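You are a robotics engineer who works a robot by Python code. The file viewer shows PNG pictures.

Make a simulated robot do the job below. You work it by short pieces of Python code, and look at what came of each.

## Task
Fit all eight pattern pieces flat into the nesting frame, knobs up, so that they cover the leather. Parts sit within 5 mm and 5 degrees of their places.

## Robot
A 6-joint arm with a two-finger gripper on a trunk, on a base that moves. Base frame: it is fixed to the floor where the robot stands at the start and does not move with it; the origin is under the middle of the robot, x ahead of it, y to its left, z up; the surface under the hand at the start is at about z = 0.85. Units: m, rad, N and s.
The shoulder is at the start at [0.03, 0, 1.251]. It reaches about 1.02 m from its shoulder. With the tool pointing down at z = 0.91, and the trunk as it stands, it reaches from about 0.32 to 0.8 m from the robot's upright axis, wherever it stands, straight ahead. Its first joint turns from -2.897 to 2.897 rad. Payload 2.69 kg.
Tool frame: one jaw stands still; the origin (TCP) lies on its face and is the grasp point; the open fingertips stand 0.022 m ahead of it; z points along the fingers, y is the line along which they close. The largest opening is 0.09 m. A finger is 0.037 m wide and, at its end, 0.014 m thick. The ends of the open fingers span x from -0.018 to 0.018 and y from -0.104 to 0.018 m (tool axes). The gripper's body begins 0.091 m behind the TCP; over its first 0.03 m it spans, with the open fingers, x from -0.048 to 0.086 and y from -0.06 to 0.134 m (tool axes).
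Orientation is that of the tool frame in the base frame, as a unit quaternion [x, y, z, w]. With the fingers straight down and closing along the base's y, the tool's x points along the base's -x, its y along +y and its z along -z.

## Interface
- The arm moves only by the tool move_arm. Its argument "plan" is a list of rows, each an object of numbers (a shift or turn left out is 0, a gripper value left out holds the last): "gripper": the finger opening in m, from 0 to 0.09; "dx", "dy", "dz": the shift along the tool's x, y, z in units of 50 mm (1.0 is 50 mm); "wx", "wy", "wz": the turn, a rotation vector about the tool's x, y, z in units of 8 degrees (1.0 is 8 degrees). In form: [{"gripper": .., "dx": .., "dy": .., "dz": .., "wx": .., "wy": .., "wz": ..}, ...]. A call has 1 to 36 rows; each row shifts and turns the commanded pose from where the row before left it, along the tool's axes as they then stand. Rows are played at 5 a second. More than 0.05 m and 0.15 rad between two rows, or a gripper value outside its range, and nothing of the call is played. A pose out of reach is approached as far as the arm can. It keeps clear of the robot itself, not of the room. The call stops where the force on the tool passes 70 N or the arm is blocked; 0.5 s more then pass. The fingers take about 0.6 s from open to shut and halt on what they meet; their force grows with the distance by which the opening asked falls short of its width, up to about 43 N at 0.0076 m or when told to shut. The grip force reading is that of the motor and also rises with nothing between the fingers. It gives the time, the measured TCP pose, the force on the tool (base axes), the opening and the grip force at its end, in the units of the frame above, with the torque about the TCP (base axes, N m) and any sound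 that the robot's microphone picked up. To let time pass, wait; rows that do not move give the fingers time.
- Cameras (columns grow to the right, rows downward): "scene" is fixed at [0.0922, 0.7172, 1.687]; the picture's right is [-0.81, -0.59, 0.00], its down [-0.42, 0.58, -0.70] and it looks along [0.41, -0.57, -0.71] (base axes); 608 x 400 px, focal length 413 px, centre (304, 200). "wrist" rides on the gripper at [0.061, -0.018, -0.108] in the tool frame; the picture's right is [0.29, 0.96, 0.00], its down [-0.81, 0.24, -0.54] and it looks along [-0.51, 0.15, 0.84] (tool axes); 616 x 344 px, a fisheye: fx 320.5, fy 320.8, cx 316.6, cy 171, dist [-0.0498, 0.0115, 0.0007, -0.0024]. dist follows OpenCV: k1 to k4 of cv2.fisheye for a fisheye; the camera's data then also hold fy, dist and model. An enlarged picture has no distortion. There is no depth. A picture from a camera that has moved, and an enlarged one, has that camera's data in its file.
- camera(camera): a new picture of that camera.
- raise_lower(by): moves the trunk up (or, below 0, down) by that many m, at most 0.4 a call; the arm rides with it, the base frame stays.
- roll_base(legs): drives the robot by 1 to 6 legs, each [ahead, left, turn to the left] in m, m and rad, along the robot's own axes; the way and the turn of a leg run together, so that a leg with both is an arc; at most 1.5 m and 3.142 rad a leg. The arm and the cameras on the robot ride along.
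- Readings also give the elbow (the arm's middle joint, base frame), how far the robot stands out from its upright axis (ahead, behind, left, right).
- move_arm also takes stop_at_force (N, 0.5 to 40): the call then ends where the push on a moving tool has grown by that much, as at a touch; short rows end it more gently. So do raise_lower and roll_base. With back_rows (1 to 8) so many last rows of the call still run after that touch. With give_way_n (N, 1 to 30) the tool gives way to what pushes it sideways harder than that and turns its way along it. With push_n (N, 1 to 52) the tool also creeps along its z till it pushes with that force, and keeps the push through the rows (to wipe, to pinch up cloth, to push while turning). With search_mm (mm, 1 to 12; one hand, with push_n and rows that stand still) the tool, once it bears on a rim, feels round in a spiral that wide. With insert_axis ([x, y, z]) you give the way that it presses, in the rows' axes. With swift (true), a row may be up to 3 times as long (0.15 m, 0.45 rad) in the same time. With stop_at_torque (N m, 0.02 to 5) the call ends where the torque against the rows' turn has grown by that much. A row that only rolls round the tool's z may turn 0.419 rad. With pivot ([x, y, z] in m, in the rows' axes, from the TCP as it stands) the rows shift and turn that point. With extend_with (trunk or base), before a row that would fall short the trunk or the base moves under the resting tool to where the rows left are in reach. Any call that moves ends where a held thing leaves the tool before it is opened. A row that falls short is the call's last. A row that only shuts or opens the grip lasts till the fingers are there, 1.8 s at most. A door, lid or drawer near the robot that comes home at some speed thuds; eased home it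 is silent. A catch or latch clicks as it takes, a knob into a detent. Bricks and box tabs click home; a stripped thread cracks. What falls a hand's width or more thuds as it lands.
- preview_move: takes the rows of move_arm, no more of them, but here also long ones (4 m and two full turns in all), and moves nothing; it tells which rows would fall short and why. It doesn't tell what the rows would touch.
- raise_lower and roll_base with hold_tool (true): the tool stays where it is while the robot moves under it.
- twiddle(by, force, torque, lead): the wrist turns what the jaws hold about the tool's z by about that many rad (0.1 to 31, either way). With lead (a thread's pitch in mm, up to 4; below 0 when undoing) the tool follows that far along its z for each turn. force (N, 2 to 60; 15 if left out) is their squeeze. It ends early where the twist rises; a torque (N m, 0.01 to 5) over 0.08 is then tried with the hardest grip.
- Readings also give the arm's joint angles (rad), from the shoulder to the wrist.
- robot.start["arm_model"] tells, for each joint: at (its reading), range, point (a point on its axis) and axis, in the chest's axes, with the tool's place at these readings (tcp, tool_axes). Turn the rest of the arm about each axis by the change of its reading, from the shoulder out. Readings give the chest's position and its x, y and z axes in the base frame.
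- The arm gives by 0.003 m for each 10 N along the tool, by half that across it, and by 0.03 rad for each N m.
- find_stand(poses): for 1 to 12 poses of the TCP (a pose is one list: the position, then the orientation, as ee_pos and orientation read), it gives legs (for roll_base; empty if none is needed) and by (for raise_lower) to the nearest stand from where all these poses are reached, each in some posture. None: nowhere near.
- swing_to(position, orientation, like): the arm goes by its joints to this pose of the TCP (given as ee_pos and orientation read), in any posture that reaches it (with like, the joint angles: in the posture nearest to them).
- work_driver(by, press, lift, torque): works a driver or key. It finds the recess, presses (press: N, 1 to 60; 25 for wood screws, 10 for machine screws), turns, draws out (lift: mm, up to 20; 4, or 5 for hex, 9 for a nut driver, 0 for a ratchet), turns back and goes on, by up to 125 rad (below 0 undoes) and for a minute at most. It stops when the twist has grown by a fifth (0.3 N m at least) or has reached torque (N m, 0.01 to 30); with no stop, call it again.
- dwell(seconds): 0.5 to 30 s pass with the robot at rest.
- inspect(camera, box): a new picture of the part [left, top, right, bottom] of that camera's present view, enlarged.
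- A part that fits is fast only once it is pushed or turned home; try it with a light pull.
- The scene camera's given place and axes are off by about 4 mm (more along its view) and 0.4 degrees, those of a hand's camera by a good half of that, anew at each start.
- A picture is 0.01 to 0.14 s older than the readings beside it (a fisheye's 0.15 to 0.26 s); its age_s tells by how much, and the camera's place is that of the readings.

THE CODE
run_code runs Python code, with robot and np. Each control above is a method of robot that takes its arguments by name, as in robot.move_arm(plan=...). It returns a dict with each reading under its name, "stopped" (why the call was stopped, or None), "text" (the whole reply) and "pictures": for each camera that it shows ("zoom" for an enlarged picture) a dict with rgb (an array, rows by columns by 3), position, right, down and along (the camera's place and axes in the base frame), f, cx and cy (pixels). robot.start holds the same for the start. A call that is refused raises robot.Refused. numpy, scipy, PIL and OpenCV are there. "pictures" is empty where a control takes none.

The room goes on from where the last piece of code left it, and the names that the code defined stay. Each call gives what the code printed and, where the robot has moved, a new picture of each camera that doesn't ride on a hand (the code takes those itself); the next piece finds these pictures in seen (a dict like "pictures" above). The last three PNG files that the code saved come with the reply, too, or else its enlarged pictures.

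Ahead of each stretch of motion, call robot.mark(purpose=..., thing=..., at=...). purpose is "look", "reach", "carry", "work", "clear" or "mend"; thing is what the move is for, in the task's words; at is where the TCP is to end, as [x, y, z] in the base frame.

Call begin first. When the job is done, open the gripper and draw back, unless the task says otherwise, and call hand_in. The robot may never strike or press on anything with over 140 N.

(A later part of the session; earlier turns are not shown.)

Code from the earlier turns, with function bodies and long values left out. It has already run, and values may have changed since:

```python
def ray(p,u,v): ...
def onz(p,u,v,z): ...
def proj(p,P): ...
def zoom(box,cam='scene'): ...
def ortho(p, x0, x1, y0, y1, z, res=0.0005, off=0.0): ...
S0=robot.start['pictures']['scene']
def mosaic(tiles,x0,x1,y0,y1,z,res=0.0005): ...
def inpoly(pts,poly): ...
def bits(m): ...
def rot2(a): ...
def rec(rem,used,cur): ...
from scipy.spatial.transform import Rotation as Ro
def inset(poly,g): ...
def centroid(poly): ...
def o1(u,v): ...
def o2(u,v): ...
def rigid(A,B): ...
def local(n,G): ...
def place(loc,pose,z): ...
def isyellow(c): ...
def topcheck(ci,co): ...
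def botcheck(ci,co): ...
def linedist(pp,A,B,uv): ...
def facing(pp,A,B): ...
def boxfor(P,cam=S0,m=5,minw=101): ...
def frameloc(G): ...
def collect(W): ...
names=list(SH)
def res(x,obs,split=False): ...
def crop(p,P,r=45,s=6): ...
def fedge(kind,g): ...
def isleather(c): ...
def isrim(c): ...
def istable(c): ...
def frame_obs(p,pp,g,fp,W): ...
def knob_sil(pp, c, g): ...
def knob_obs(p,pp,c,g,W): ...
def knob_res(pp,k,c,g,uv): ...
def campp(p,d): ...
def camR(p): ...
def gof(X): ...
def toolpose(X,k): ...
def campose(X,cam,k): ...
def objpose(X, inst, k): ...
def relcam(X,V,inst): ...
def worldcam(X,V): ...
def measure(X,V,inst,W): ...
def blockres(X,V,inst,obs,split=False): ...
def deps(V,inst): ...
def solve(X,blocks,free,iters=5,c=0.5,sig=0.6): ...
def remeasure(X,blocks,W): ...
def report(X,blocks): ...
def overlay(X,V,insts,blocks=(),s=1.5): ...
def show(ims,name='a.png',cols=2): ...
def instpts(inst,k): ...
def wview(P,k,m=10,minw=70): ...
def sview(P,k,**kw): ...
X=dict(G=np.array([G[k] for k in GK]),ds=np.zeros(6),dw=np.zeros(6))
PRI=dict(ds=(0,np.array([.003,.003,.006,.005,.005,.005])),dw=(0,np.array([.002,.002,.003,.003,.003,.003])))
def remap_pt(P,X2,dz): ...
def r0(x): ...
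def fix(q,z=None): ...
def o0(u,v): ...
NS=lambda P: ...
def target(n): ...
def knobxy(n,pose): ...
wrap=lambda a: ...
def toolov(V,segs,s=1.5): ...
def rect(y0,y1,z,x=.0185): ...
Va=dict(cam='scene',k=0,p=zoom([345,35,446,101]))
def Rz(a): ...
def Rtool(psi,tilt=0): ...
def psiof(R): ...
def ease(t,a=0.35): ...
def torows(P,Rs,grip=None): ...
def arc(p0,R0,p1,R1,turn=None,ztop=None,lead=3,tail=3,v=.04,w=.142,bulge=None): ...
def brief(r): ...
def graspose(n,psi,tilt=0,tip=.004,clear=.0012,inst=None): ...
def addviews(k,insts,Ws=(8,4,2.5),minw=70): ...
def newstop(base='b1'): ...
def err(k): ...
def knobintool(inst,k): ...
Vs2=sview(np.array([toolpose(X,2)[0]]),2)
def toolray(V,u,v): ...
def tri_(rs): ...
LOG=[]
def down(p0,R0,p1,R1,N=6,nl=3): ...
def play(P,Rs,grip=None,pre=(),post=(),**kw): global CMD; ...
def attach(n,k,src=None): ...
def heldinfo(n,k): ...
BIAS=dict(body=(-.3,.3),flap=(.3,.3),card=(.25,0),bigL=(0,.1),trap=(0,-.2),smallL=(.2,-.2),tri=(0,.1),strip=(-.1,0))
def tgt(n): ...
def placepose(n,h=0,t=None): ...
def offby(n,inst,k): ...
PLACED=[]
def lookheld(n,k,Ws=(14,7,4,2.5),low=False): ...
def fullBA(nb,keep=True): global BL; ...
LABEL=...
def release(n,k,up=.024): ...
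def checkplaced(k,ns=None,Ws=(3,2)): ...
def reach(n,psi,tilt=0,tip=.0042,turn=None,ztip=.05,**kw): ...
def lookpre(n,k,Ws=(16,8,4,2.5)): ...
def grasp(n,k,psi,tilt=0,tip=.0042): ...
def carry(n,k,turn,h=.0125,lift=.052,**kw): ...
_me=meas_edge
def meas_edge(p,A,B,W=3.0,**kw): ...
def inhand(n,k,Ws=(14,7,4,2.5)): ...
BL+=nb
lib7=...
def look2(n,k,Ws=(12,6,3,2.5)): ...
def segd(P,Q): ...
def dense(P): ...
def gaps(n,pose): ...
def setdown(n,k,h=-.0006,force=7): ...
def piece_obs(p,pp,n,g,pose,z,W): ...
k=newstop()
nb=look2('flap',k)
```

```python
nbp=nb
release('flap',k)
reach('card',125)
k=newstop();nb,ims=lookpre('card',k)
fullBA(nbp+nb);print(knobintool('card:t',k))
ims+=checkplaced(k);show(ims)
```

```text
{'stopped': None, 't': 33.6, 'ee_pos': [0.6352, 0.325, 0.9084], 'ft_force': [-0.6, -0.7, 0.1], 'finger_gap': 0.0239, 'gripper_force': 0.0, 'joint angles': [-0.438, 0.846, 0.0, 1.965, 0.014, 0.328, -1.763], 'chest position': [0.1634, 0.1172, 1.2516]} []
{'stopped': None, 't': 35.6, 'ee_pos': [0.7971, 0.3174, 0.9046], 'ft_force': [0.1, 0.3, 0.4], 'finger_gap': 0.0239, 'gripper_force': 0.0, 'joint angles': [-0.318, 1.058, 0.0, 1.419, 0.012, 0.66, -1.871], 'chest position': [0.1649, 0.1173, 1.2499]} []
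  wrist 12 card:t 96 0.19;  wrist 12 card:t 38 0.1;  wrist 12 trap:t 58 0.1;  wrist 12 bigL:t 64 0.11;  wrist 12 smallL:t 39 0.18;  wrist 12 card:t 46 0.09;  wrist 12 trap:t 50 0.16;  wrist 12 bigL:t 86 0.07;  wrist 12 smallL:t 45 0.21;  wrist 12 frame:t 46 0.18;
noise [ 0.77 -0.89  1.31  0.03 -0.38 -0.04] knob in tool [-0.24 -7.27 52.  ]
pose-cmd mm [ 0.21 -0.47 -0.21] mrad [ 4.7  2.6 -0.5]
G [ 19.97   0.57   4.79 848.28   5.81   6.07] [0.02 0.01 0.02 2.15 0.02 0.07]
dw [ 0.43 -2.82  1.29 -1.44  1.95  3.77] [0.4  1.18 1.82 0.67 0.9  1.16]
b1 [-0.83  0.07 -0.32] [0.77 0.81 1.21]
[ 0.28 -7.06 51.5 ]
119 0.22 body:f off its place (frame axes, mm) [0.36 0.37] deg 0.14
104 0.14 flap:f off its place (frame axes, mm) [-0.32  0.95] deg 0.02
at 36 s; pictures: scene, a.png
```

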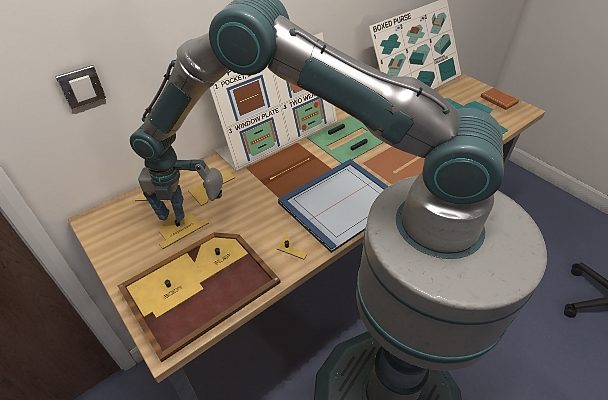

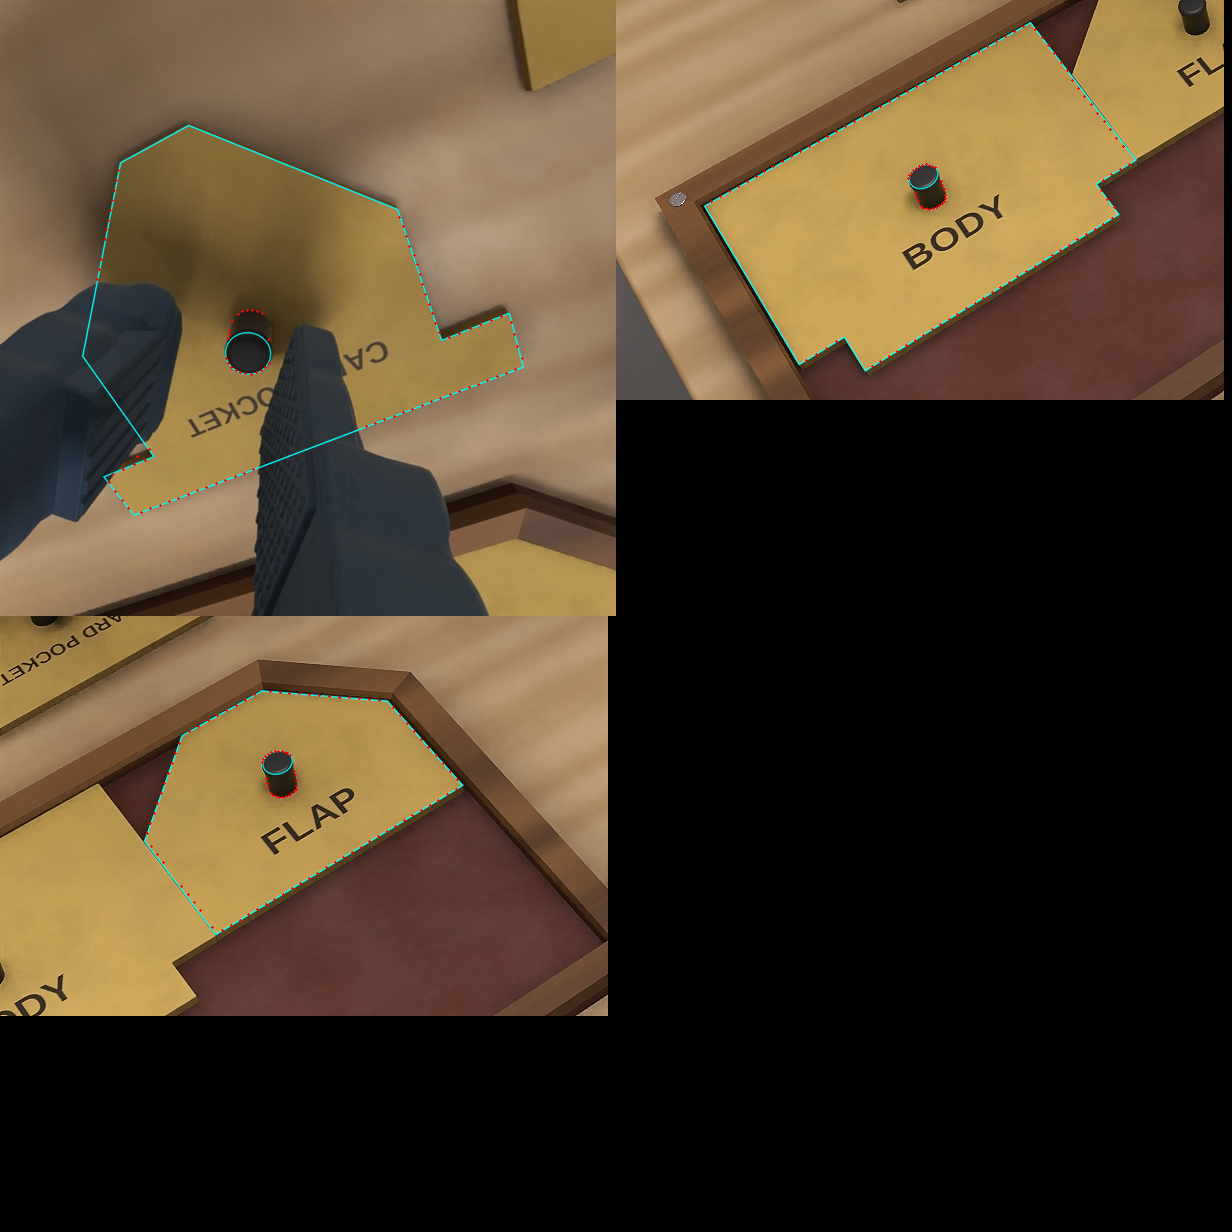

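```python
def grasp(n,k,psi,tilt=0,tip=.0042):
    pg,Rg=graspose(n,psi,tilt,tip,clear=.0015);robot.mark(purpose='reach',thing=LABEL[n],at=pg.tolist())
    P,Rs=down(*toolpose(X,k),pg,Rg,N=5,nl=2)
    play(P,Rs,grip=[None,None,None,.019,.019],post=[dict(gripper=.0075)])
    k=newstop();attach(n,k);return k
def carry(n,k,turn,h=.0135,lift=.052,**kw):
    p1,R1=placepose(n,h);robot.mark(purpose='carry',thing=LABEL[n],at=placepose(n)[0].tolist())
    p0,R0=toolpose(X,k);P,Rs=arc(p0,R0,p1,R1,turn=turn,ztop=p0[2]+lift,**dict(dict(lead=2,tail=2),**kw))
    t=robot.preview_move(plan=torows(P,Rs))['text'];assert t.startswith('every row'),t
    return play(P,Rs,post=[{},{}][:37-len(P)])
BIAS['card']=(0.05,.7);print(gaps('card',tgt('card')))
k=grasp('card',k,125);B=inhand('card',k)
assert 0.008<LOG[-1]['finger_gap']<0.013 and LOG[-1]['stopped'] is None
carry('card',k,-181)
k=newstop();nb=look2('card',k)
```

```text
{'frame': 1.18, 'body': 0.69, 'flap': 1.37}
{'stopped': None, 't': 37.6, 'ee_pos': [0.7957, 0.3156, 0.8787], 'ft_force': [-0.2, 0.8, 0.3], 'finger_gap': 0.0111, 'gripper_force': 18.8, 'joint angles': [-0.321, 1.105, 0.0, 1.401, -0.005, 0.632, -1.855], 'chest position': [0.1649, 0.1173, 1.2499]} []
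  wrist 13 card:h 66 0.14;
card knob in tool [-0.16 -5.96 24.86] rot in hand [ -0.89   0.55 131.05] world tilt [-1.08  0.18] underside above table 0.3 2.3
{'stopped': None, 't': 44.0, 'ee_pos': [0.5589, 0.3672, 0.8971], 'ft_force': [0.7, 0.4, -0.2], 'finger_gap': 0.0111, 'gripper_force': 19.2, 'joint angles': [-0.602, 0.827, 0.0, 2.112, -0.038, 0.182, 1.621], 'chest position': [0.163, 0.1173, 1.2506]} ['mean force: [-0.03, 0.29, -0.01]']
  wrist 14 card:h 44 0.07;
card knob in tool [-0.21 -5.91 24.87] rot in hand [ -1.15   0.57 131.12] world tilt [ 0.2  -0.08] underside above table 19.0 19.4
  wrist 14 frame:t 55 0.08;  wrist 14 frame:t 123 0.1;  wrist 14 frame:t 210 0.05;
by wrist: noise [ 1.1   0.64 -0.44  1.74 -0.55  4.34] card:h off its place (frame axes, mm) [0.92 2.37] deg 0.02
card knob in tool [-0.21 -5.91 24.87] rot in hand [ -1.15   0.57 131.12] world tilt [ 0.17 -0.18] underside above table 18.4 19.0
  scene 14 card:h 62 0.09;  wrist 14 card:h 44 0.06;
with scene: noise [ 0.78  0.43 -0.49  2.47 -0.81  1.12] card:h off its place (frame axes, mm) [1.17 1.92] deg -0.15
card knob in tool [-0.03 -6.08 25.09] rot in hand [ -0.42   0.07 131.13] world tilt [-0.73 -0.22] underside above table 17.8 19.5
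pose-cmd mm [ 0.99 -1.62 -0.67] mrad [ 6.2 -1.2 -4. ]
at 44 s; pictures: scene, a.png
```

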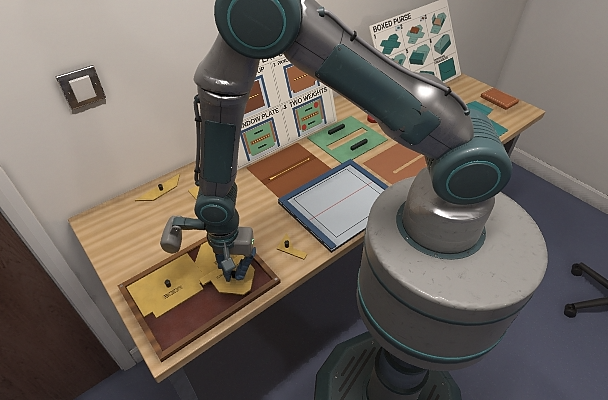

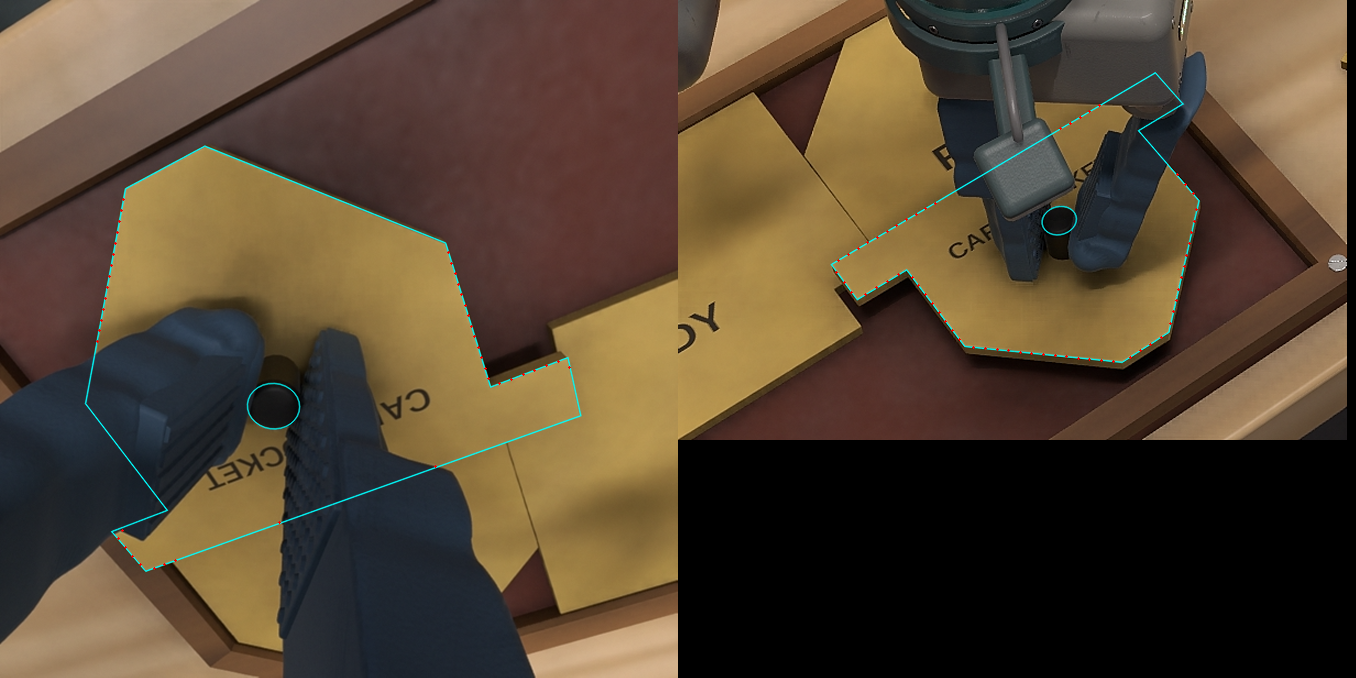

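```python
setdown('card',k)
k=newstop();nb=look2('card',k)
```

```text
{'stopped': None, 't': 45.8, 'ee_pos': [0.5592, 0.3689, 0.8846], 'ft_force': [0.0, -0.9, 2.0], 'finger_gap': 0.0111, 'gripper_force': 18.9, 'joint angles': [-0.606, 0.862, 0.0, 2.091, -0.042, 0.18, 1.62], 'chest position': [0.1629, 0.1171, 1.2507]} ['mean force: [0.43, -0.87, 1.57]']
  wrist 15 card:h 46 0.04;
card knob in tool [-0.21 -5.91 24.82] rot in hand [ -0.87   0.53 131.28] world tilt [0.47 0.05] underside above table 5.5 6.5
  wrist 15 frame:t 61 0.09;  wrist 15 frame:t 116 0.12;  wrist 15 frame:t 194 0.05;
by wrist: noise [ 0.74  1.    0.38  0.27 -0.94  0.36] card:h off its place (frame axes, mm) [-0.44  1.38] deg 0.44
card knob in tool [-0.21 -5.91 24.82] rot in hand [ -0.87   0.53 131.28] world tilt [0.42 0.04] underside above table 5.9 6.8
  scene 15 card:h 61 0.23;  wrist 15 card:h 46 0.05;
with scene: noise [ 0.38  1.19 -0.26  0.91  0.91 -1.28] card:h off its place (frame axes, mm) [-0.53  0.92] deg 0.28
card knob in tool [-0.22 -5.89 24.8 ] rot in hand [ -1.03   0.66 131.21] world tilt [ 0.73 -0.02] underside above table 5.0 6.5
pose-cmd mm [0.09 0.6  0.19] mrad [-2.2 -1.9  3.4]
at 46 s; pictures: scene, a.png
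```

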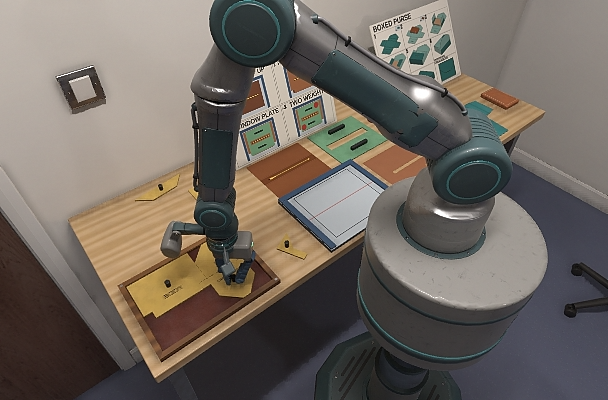

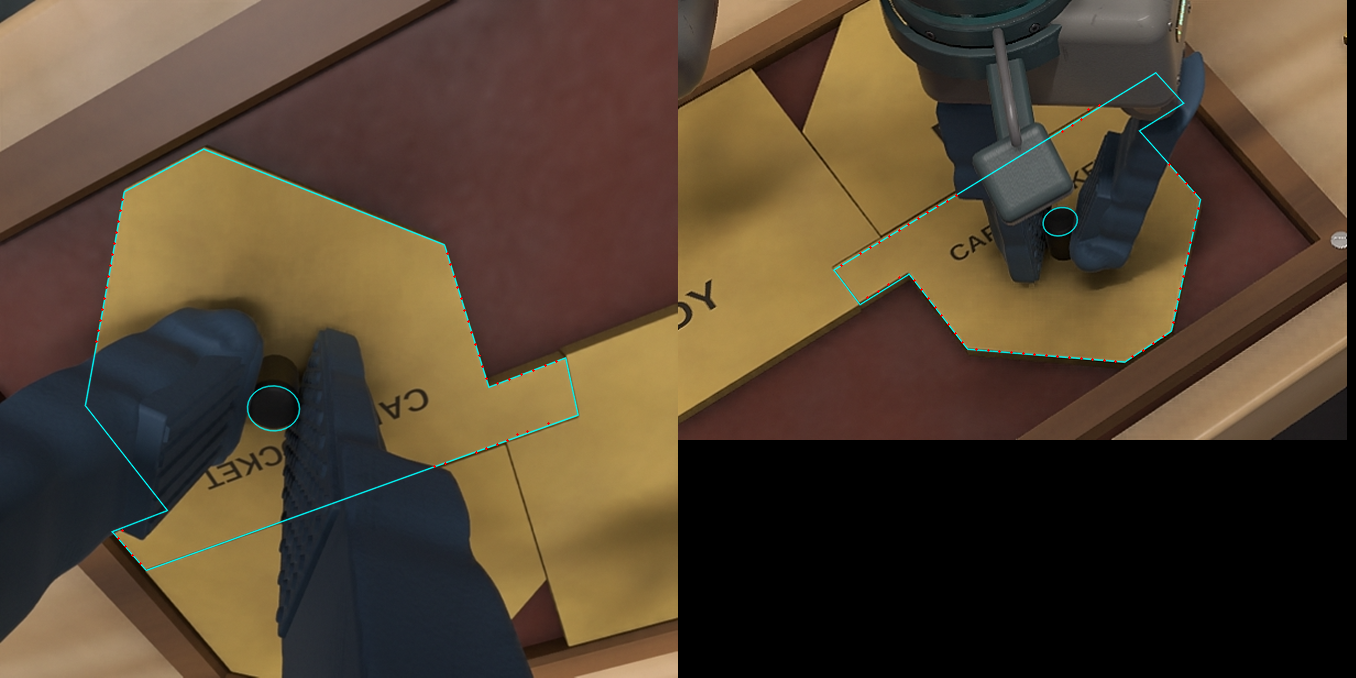

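```python
release('card',k)
reach('bigL',-15,ztip=.055)
k=newstop();nb,ims=lookpre('bigL',k)
ims+=checkplaced(k);show(ims)
```

```text
{'stopped': None, 't': 47.5, 'ee_pos': [0.5608, 0.3701, 0.9083], 'ft_force': [-0.5, 0.1, -1.0], 'finger_gap': 0.0244, 'gripper_force': 0.1, 'joint angles': [-0.606, 0.806, 0.0, 2.101, -0.033, 0.225, 1.611], 'chest position': [0.1629, 0.1173, 1.2506]} []
{'stopped': None, 't': 50.5, 'ee_pos': [0.8521, 0.1754, 0.9048], 'ft_force': [-0.2, 0.4, 0.2], 'finger_gap': 0.0244, 'gripper_force': 0.1, 'joint angles': [-0.091, 1.103, 0.0, 1.306, 0.005, 0.73, 0.358], 'chest position': [0.1638, 0.1157, 1.2514]} []
  wrist 16 bigL:t 114 0.08;  wrist 16 trap:t 24 0.16;  wrist 16 bigL:t 45 0.11;  wrist 16 trap:t 30 0.06;  wrist 16 bigL:t 59 0.12;  wrist 16 frame:t 28 0.13;
noise [-0.16  0.17  0.61 -0.05  2.34  1.5 ] knob in tool [ 1.09 -5.42 51.75]
pose-cmd mm [ 0.8  -2.26 -0.43] mrad [ 4.7  3.5 -6.8]
120 0.22 body:f off its place (frame axes, mm) [0.05 0.38] deg 0.02
101 0.11 flap:f off its place (frame axes, mm) [-0.35  1.03] deg 0.19
114 0.1 card:f off its place (frame axes, mm) [0.18 0.44] deg 0.36
at 51 s; pictures: scene, a.png
```

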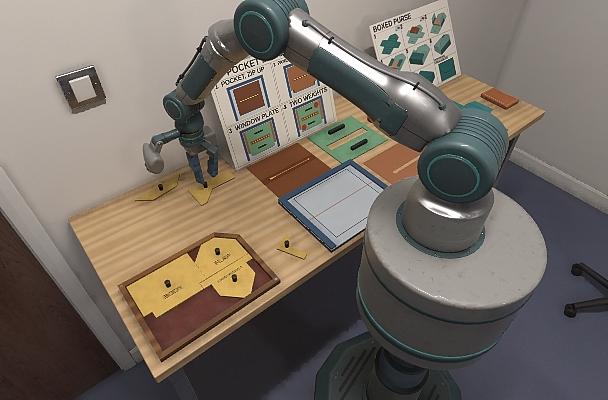

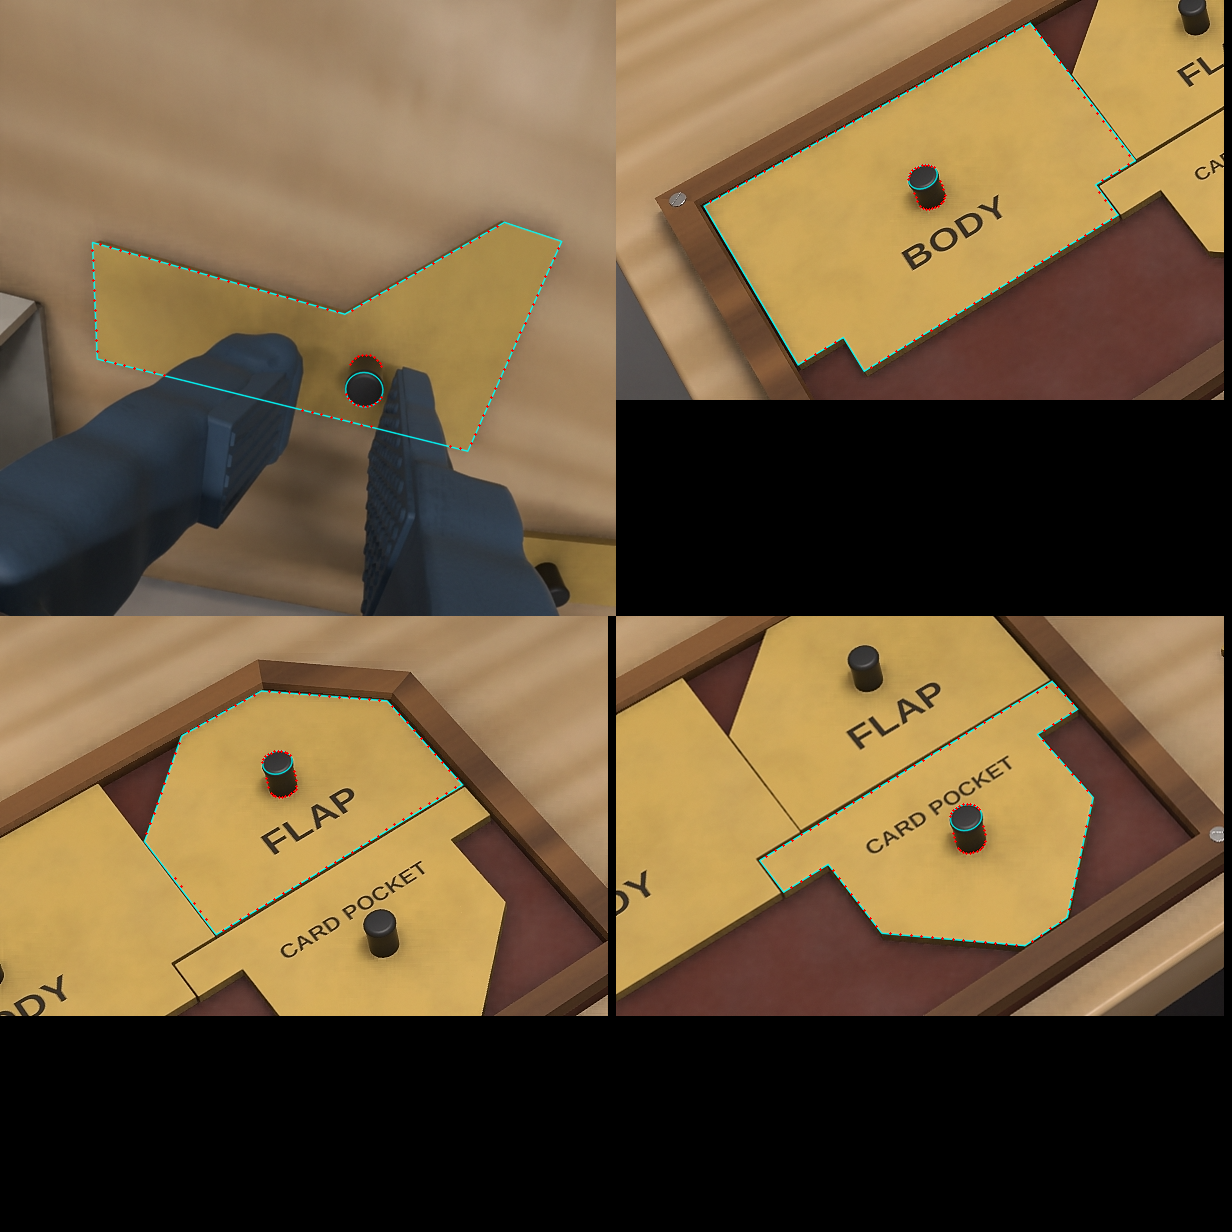

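```python
BIAS['bigL']=(-.3,.2);print(gaps('bigL',tgt('bigL')))
k=grasp('bigL',k,-15);B=inhand('bigL',k)
assert 0.008<LOG[-1]['finger_gap']<0.013 and LOG[-1]['stopped'] is None
carry('bigL',k,0)
k=newstop();nb=look2('bigL',k)
```

```text
{'frame': 1.43, 'body': 1.31, 'card': 0.96}
{'stopped': None, 't': 52.2, 'ee_pos': [0.8506, 0.1796, 0.8792], 'ft_force': [-0.2, -0.3, 1.8], 'finger_gap': 0.0104, 'gripper_force': 16.7, 'joint angles': [-0.098, 1.15, 0.0, 1.285, -0.002, 0.703, 0.36], 'chest position': [0.1637, 0.1157, 1.2514]} []
  wrist 17 bigL:h 84 0.08;
bigL knob in tool [-0.33 -5.79 26.5 ] rot in hand [  0.     0.05 -90.07] world tilt [ 0.04 -0.06] underside above table 0.7 0.9
{'stopped': None, 't': 56.7, 'ee_pos': [0.5947, 0.5075, 0.8965], 'ft_force': [0.0, 0.9, -0.7], 'finger_gap': 0.0104, 'gripper_force': 16.6, 'joint angles': [-0.77, 0.958, 0.0, 1.709, -0.002, 0.473, 1.031], 'chest position': [0.1637, 0.1177, 1.2507]} ['mean force: [-0.27, 0.19, -0.74]']
  wrist 18 bigL:h 75 0.04;
bigL knob in tool [-0.24 -5.62 26.29] rot in hand [ -0.03  -0.07 -90.06] world tilt [-0.02  0.14] underside above table 15.8 16.2
  wrist 18 frame:t 93 0.05;  wrist 18 frame:t 87 0.09;  wrist 18 frame:t 54 0.06;
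by wrist: noise [ 0.48  1.38  0.32  0.68  1.28 -0.04] bigL:h off its place (frame axes, mm) [-1.98  0.37] deg -0.08
bigL knob in tool [-0.24 -5.62 26.29] rot in hand [ -0.03  -0.07 -90.06] world tilt [0.05 0.1 ] underside above table 16.2 16.5
  scene 18 bigL:h 61 0.07;  wrist 18 bigL:h 75 0.04;
with scene: noise [ 0.43  1.28  0.43  0.15  1.1  -1.84] bigL:h off its place (frame axes, mm) [-1.86  0.35] deg -0.19
bigL knob in tool [-0.25 -5.63 26.28] rot in hand [ -0.02  -0.11 -90.07] world tilt [-0.    0.13] underside above table 16.3 16.6
pose-cmd mm [ 0.7  1.3 -3.2] mrad [-1.1  2.6 -3.4]
at 57 s; pictures: scene, a.png
```

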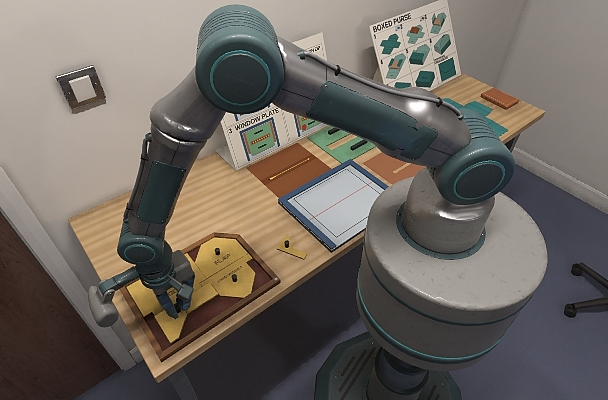

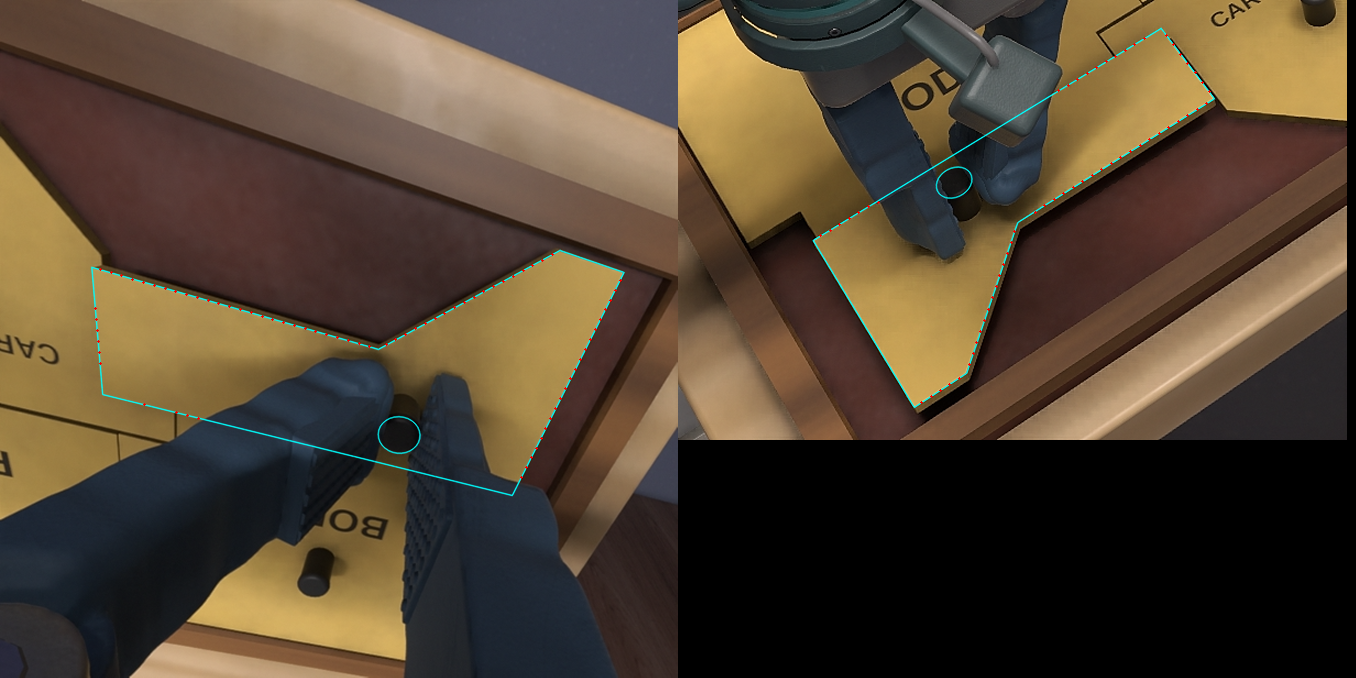

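```python
setdown('bigL',k)
k=newstop();nb=look2('bigL',k)
```

```text
{'stopped': None, 't': 58.5, 'ee_pos': [0.5947, 0.5069, 0.8863], 'ft_force': [0.2, -1.1, 1.6], 'finger_gap': 0.0104, 'gripper_force': 16.3, 'joint angles': [-0.77, 0.976, 0.0, 1.712, -0.007, 0.447, 1.026], 'chest position': [0.1637, 0.1174, 1.2508]} ['mean force: [-0.49, -0.46, 2.3]']
  wrist 19 bigL:h 82 0.06;
bigL knob in tool [-0.19 -5.72 26.22] rot in hand [ -0.24   0.17 -90.07] world tilt [0.1  0.05] underside above table 5.9 6.2
  wrist 19 frame:t 75 0.05;  wrist 19 frame:t 82 0.1;  wrist 19 frame:t 55 0.06;
by wrist: noise [ 0.87  1.85  0.22  1.09 -1.16  0.08] bigL:h off its place (frame axes, mm) [-0.11  0.32] deg 0.42
bigL knob in tool [-0.19 -5.72 26.22] rot in hand [ -0.24   0.17 -90.07] world tilt [ 0.04 -0.01] underside above table 6.2 6.3
  scene 19 bigL:h 60 0.12;  wrist 19 bigL:h 82 0.07;
with scene: noise [ 0.83  1.98  0.2   1.33 -1.09 -1.43] bigL:h off its place (frame axes, mm) [-0.25  0.22] deg 0.33
bigL knob in tool [-0.19 -5.72 26.22] rot in hand [ -0.25   0.17 -90.07] world tilt [ 0.04 -0.02] underside above table 6.2 6.3
pose-cmd mm [-0.13 -0.    0.87] mrad [ 2.9 -5.   5.8]
at 59 s; pictures: scene, a.png
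```

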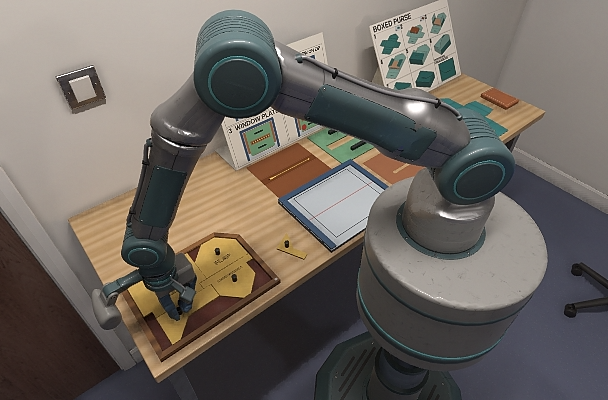

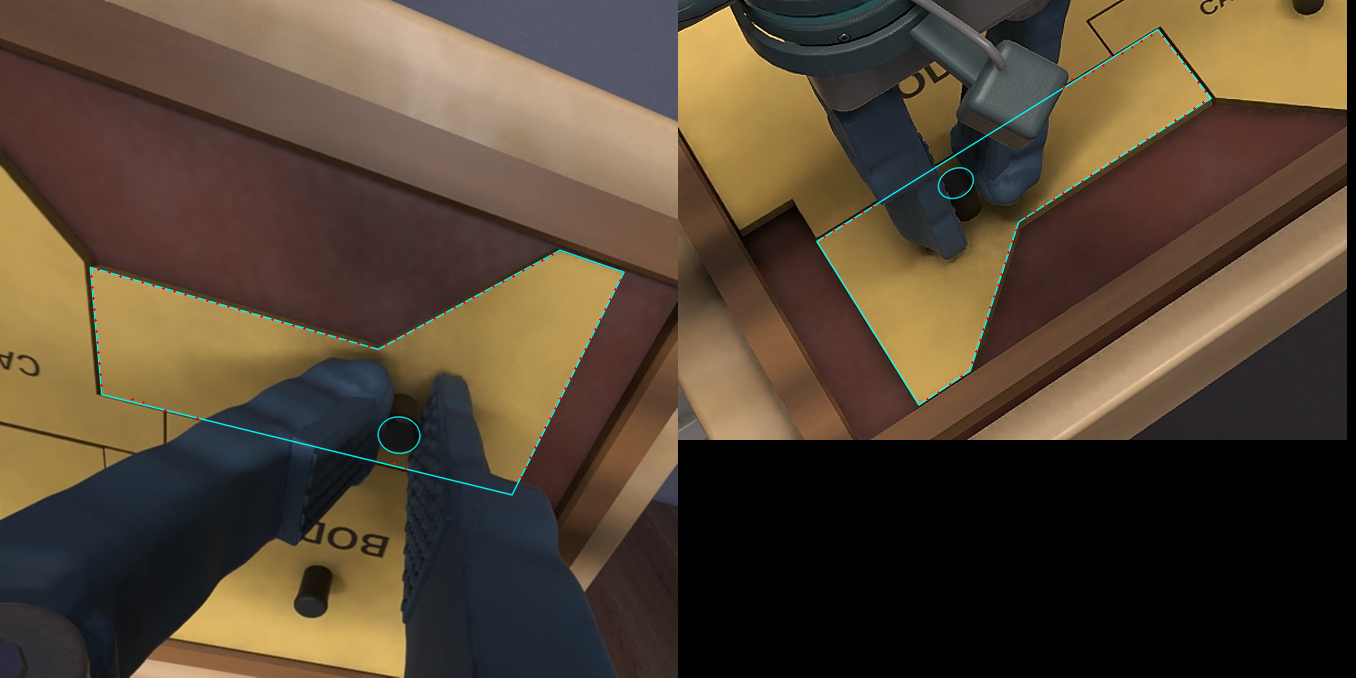

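```python
o,d=toolray(Vs2,177/2,156/2)
for y in(-.01,0,.01,.02): print(y,((o+d*(y-o[1])/d[1])*1000).round(0))
SC=worldcam(X,dict(cam='scene',k=0,p=S0));zt=X['G'][3]
print('back',NS(fix(o1(335,25))),NS(fix(o1(1210,255))),'trap',NS(knobxy('trap',X['trap:t'])))
a=np.linspace(0,2*np.pi,40)
sg=[np.c_[.05*np.cos(a),.05*np.sin(a),np.full(40,z)] for z in(-.12,-.17,-.24)]+[[(-.048,-.06,z),(.086,-.06,z),(.086,.134,z),(-.048,.134,z)] for z in(-.091,-.121)]
V0=dict(cam='scene',k=0,p=dict(S0))
tp,tR=toolpose(X,k)
show([toolov(sview(np.array([tp,tp+[0,0,.3],tp+[0,.13,.1]]),k,m=15),sg,1.5),toolov(Va,sg,1.5)],cols=1)
```

```text
-0.01 [-71. -10. -56.]
0 [-61.   0. -68.]
0.01 [-51.  10. -80.]
0.02 [-41.  20. -92.]
back [0.556 0.73 ] [0.555 0.269] trap [0.496 0.486]
at 59 s; pictures: a.png
```

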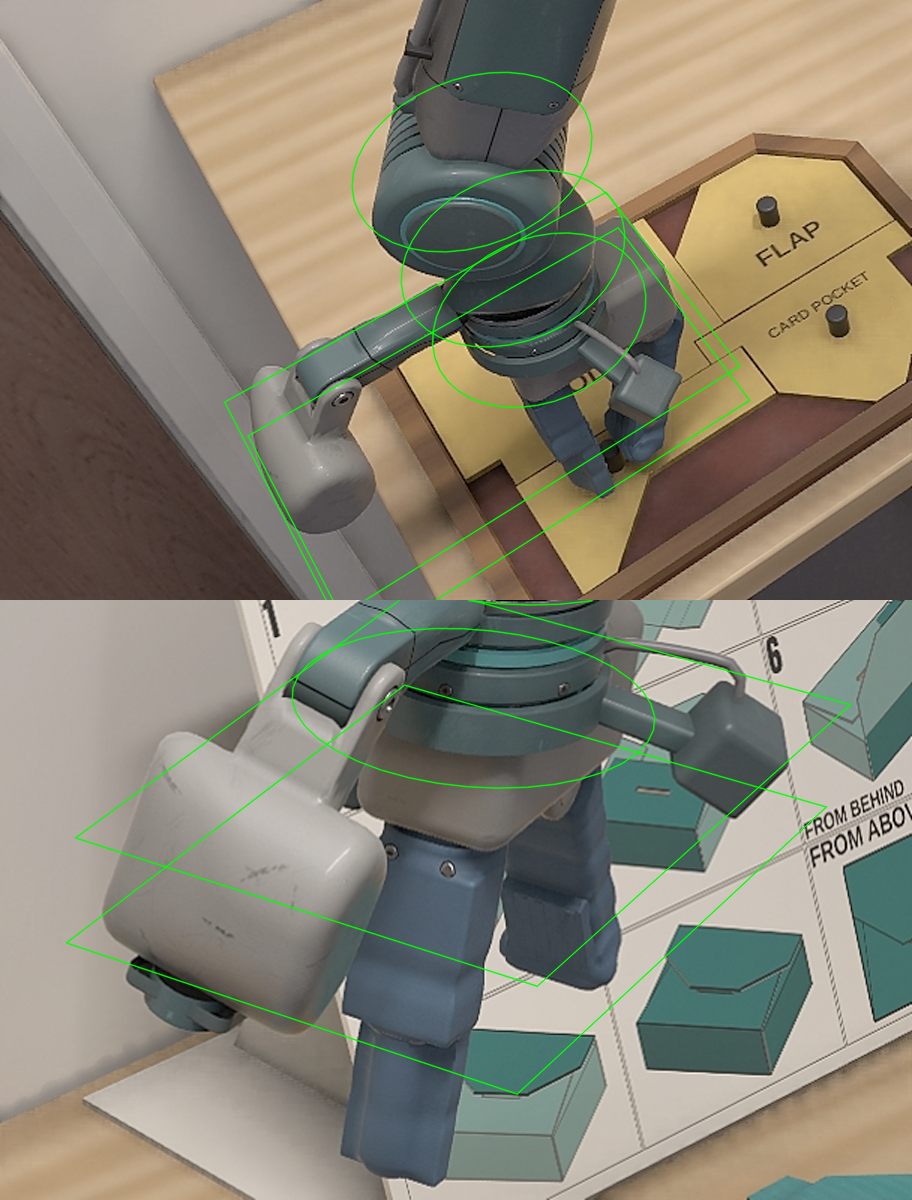

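```python
release('bigL',k)
reach('trap',-14,tilt=8,tip=.0055,ztip=.055)
k=newstop();nb,ims=lookpre('trap',k)
ims+=checkplaced(k)[-1:];show(ims)
```

```text
{'stopped': None, 't': 60.3, 'ee_pos': [0.5957, 0.5097, 0.9094], 'ft_force': [0.6, 0.3, 0.5], 'finger_gap': 0.0243, 'gripper_force': 0.0, 'joint angles': [-0.773, 0.932, 0.0, 1.719, -0.005, 0.483, 1.03], 'chest position': [0.1636, 0.1175, 1.2508]} []
{'stopped': None, 't': 63.7, 'ee_pos': [0.9461, 0.2616, 0.9079], 'ft_force': [0.6, 0.1, -0.4], 'finger_gap': 0.0243, 'gripper_force': 0.1, 'joint angles': [-0.211, 1.304, 0.0, 0.848, -0.086, 0.864, 0.511], 'chest position': [0.166, 0.117, 1.2511]} []
  wrist 20 trap:t 98 0.08;  wrist 20 trap:t 37 0.09;  wrist 20 trap:t 45 0.06;
noise [ 0.36  2.43 -0.14  1.01 -0.02 -0.72] knob in tool [ 5.13 -5.66 55.17]
pose-cmd mm [-0.58 -1.31  1.99] mrad [-1.4  3.5 -2.7]
120 0.52 body:f off its place (frame axes, mm) [-0.04  0.69] deg 0.07
101 0.17 flap:f off its place (frame axes, mm) [-0.35  1.08] deg 0.27
96 0.14 card:f off its place (frame axes, mm) [0.17 0.66] deg 0.08
107 0.82 bigL:f off its place (frame axes, mm) [ 0.54 -0.06] deg 0.31
at 64 s; pictures: scene, a.png
```

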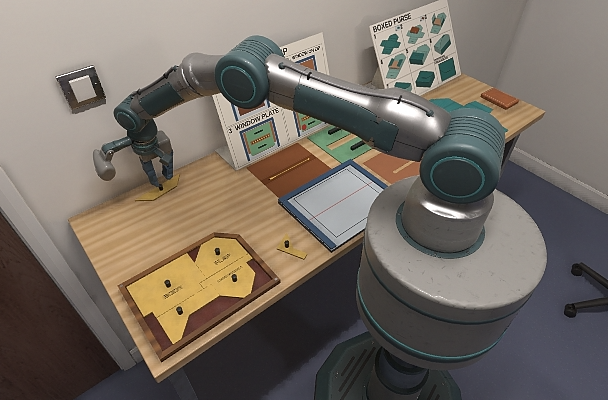

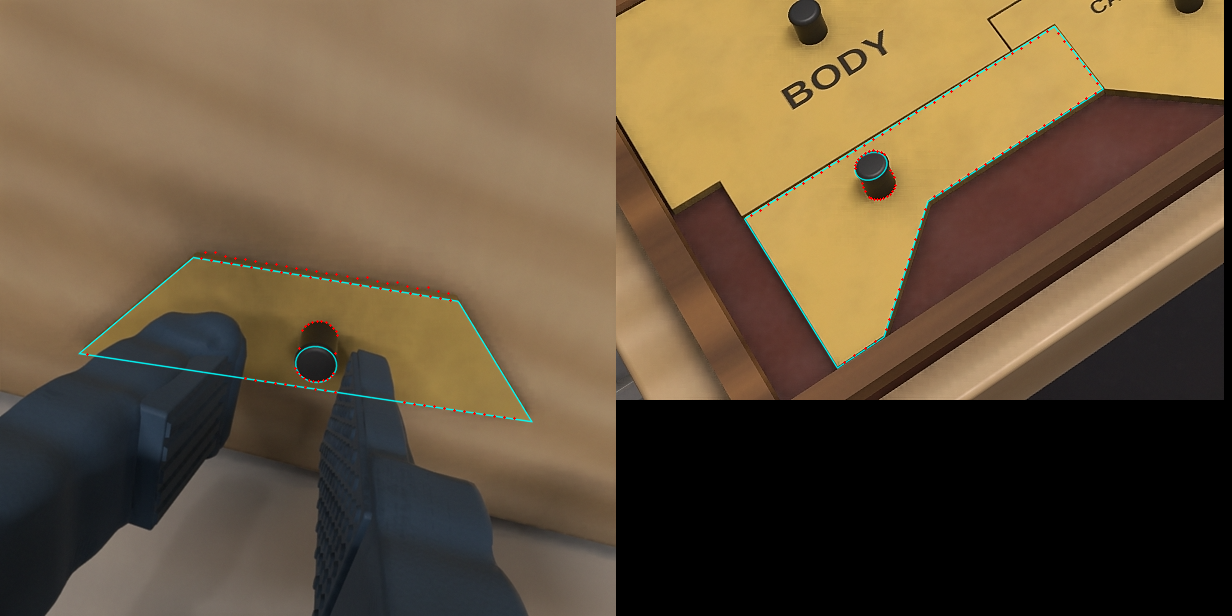

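```python
lib8=r'''
_measure=measure
def measure(X,V,inst,W):
    o=_measure(X,V,inst,W);n=inst.split(':')[0]
    if ':t' in inst: return o
    g=gof(X);op,oR=objpose(X,inst,V['k'])
    if op[2]>g['zt']+g['lz']+.003 or np.linalg.norm(op[:2]-target(n)[:2])>.02: return o
    pp=relcam(X,V,inst);L=local(n,g);out=[];F=place(fedge('ib',g)[0],X['frame:t'],0)[:,:2]
    for kk,i,uv in o:
        if kk=='top':
            d=L[(i+1)%len(L)]-L[i];d/=np.linalg.norm(d)
            Q=(np.array([onz(pp,*q,g['t']) for q in uv])+[d[1]*.004,-d[0]*.004,0])@oR.T+op
            ok=np.ones(len(Q),bool)
            if facing(pp,np.r_[L[i],0],np.r_[L[i]+d,0])>-.1: ok&=inpoly(Q[:,:2]*1000,F*1000)
            for m in PLACED:
                if m!=n: ok&=~inpoly(Q[:,:2]*1000,place(local(m,g),X[m+':f'],0)[:,:2]*1000)
            if ':h' in inst and V['cam']=='wrist': ok[:]=True
            uv=uv[ok]
        if len(uv): out.append((kk,i,uv))
    return out
_attach=attach
def attach(n,k,src=None):
    _attach(n,k,src);X[n+':h'][1]+=(-5.85-knobintool(n+':h',k)[1])/1000
    PRI[n+':h']=(X[n+':h'].copy(),np.array([.002,.0003,.0015,.008,.008,.03]))
from scipy.optimize import minimize
def best(n):
    t=target(n);Rf=rot2(X['frame:t'][2])
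    f=lambda x:np.r_[t[:2]+Rf@x[:2]*1e-3,t[2]+np.radians(x[2])]
    s=minimize(lambda x:np.log(sum(np.exp(-8*v) for v in gaps(n,f(x)).values()))+.5*(x**2).sum(),np.zeros(3),method='Nelder-Mead',options=dict(initial_simplex=np.vstack([np.zeros(3),np.eye(3)*.4]),xatol=.02,fatol=.01))
    print('best',n,s.x.round(2),gaps(n,f(s.x)));return s.x
def tgt(n):
    t=target(n);b=list(BIAS[n])+[0];t[:2]+=rot2(X['frame:t'][2])@np.array(b[:2])*1e-3;t[2]+=np.radians(b[2]);return t
'''
exec(lib8)
checkplaced(k);BIAS['trap']=best('trap')
k=grasp('trap',k,-14,tilt=8,tip=.0055);B=inhand('trap',k)
assert 0.008<LOG[-1]['finger_gap']<0.013 and LOG[-1]['stopped'] is None
carry('trap',k,172,h=.016,lift=.055)
k=newstop();nb=look2('trap',k)
```

```text
74 0.09 body:f off its place (frame axes, mm) [0.15 0.5 ] deg 0.07
68 0.07 flap:f off its place (frame axes, mm) [-0.34  1.04] deg 0.03
66 0.11 card:f off its place (frame axes, mm) [0.16 0.64] deg 0.16
61 0.08 bigL:f off its place (frame axes, mm) [0.95 0.42] deg 0.27
best trap [ 0.8  -0.12  0.01] {'frame': 1.1, 'card': 1.18, 'bigL': 1.13}
{'stopped': None, 't': 65.4, 'ee_pos': [0.948, 0.2657, 0.8801], 'ft_force': [-0.3, -0.7, 0.8], 'finger_gap': 0.011, 'gripper_force': 17.5, 'joint angles': [-0.216, 1.36, 0.0, 0.812, -0.094, 0.838, 0.513], 'chest position': [0.1659, 0.117, 1.2511]} []
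  wrist 21 trap:h 43 0.06;
trap knob in tool [ 2.1  -5.83 26.2 ] rot in hand [  0.12   8.18 -82.99] world tilt [-0.09  0.14] underside above table 0.4 0.8
{'stopped': None, 't': 71.7, 'ee_pos': [0.5425, 0.458, 0.9006], 'ft_force': [0.6, 0.5, 0.2], 'finger_gap': 0.011, 'gripper_force': 17.1, 'joint angles': [-0.707, 0.883, 0.0, 1.916, 0.314, 0.421, -2.337], 'chest position': [0.163, 0.1177, 1.2497]} ['mean force: [0.19, 0.25, -0.11]']
  wrist 22 trap:h 26 0.02;
trap knob in tool [ 2.03 -5.83 26.18] rot in hand [  0.17   8.18 -83.14] world tilt [-0.07  0.18] underside above table 21.9 22.3
  wrist 22 frame:t 38 0.06;  wrist 22 frame:t 104 0.05;  wrist 22 smallL:t 61 0.1;  wrist 22 frame:t 81 0.05;  wrist 22 smallL:t 81 0.12;
by wrist: noise [ 0.03 -0.14 -0.76  0.27  0.57 -0.5 ] trap:h off its place (frame axes, mm) [-3.38 -1.59] deg -0.57
trap knob in tool [ 2.03 -5.83 26.18] rot in hand [  0.17   8.18 -83.14] world tilt [-0.04  0.16] underside above table 21.1 21.5
  scene 22 trap:h 68 0.04;  wrist 22 trap:h 26 0.03;
with scene: noise [-0.26 -0.1  -0.79 -0.01 -0.34 -0.54] trap:h off its place (frame axes, mm) [-3.27 -1.53] deg -0.54
trap knob in tool [ 2.25 -5.79 25.67] rot in hand [  0.16   8.59 -83.1 ] world tilt [-0.47  0.33] underside above table 21.3 22.1
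pose-cmd mm [-0.66  4.48 -0.61] mrad [-2.3 -1.8 -7.7]
at 72 s; pictures: scene, a.png
```

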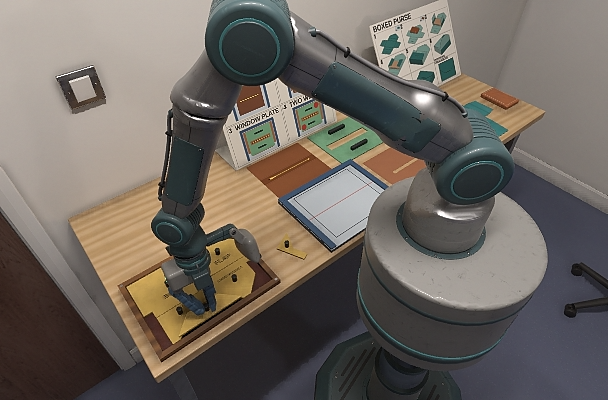

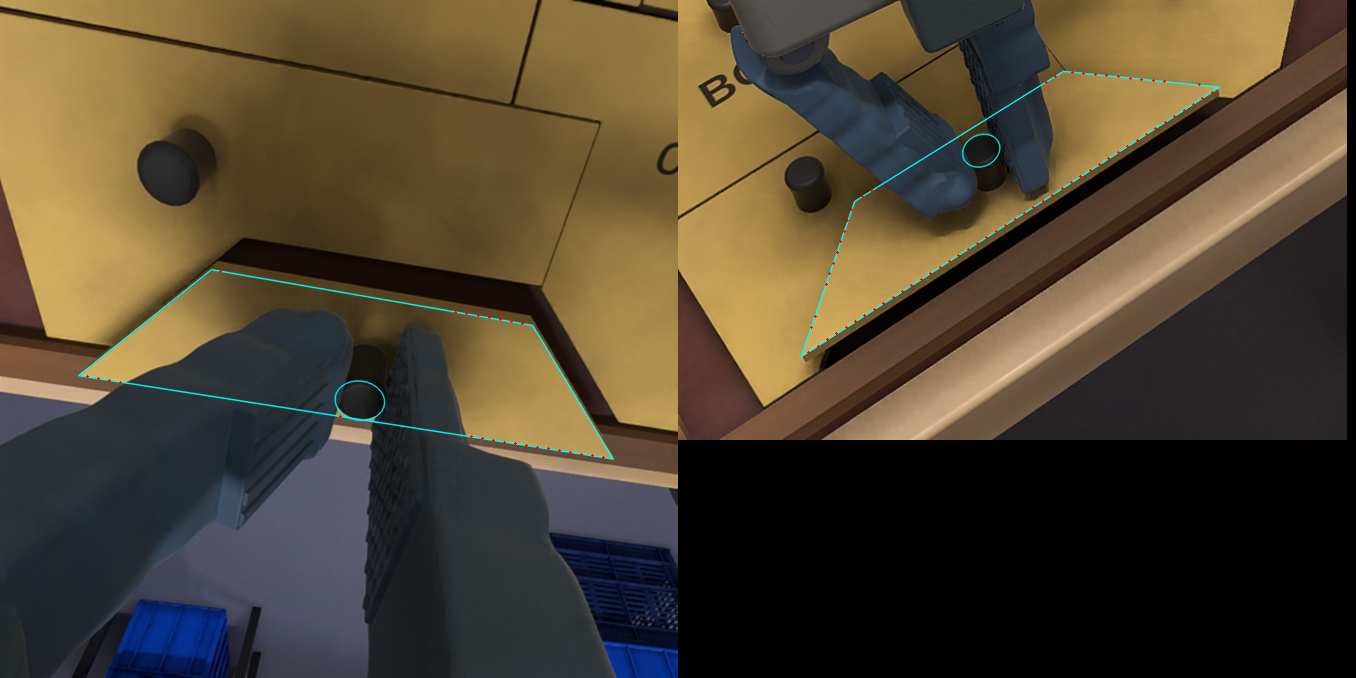

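```python
setdown('trap',k)
k=newstop();nb=look2('trap',k)
```

```text
{'stopped': "stopped in row 7: the force on the tool changed by as much as was asked; the commanded pose now lies on the row's line, as far along as the tool got", 't': 73.6, 'ee_pos': [0.5435, 0.453, 0.8849], 'ft_force': [-0.3, -0.7, 1.6], 'finger_gap': 0.011, 'gripper_force': 17.4, 'joint angles': [-0.696, 0.916, 0.0, 1.909, 0.349, 0.401, -2.391], 'chest position': [0.1629, 0.1175, 1.2497]} []
  wrist 23 trap:h 46 0.04;
trap knob in tool [ 2.21 -5.83 25.9 ] rot in hand [  0.17   8.14 -83.15] world tilt [ 0.29 -0.14] underside above table 5.5 5.9
  wrist 23 frame:t 44 0.04;  wrist 23 frame:t 87 0.06;  wrist 23 smallL:t 57 0.13;  wrist 23 frame:t 81 0.05;  wrist 23 smallL:t 77 0.13;
by wrist: noise [ 0.4  -0.39  0.38  0.62  0.62  0.94] trap:h off its place (frame axes, mm) [0.48 0.15] deg -0.11
trap knob in tool [ 2.21 -5.83 25.9 ] rot in hand [  0.17   8.14 -83.15] world tilt [ 0.33 -0.18] underside above table 5.9 6.3
  scene 23 trap:h 0 ;  wrist 23 trap:h 46 0.04;
with scene: noise [ 0.4  -0.39  0.38  0.62  0.62  0.94] trap:h off its place (frame axes, mm) [0.48 0.15] deg -0.11
trap knob in tool [ 2.21 -5.83 25.9 ] rot in hand [  0.18   8.14 -83.15] world tilt [ 0.33 -0.17] underside above table 5.9 6.3
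pose-cmd mm [0.38 0.15 0.99] mrad [ 0.4 -1.6 -1.2]
at 74 s; pictures: scene, a.png
```

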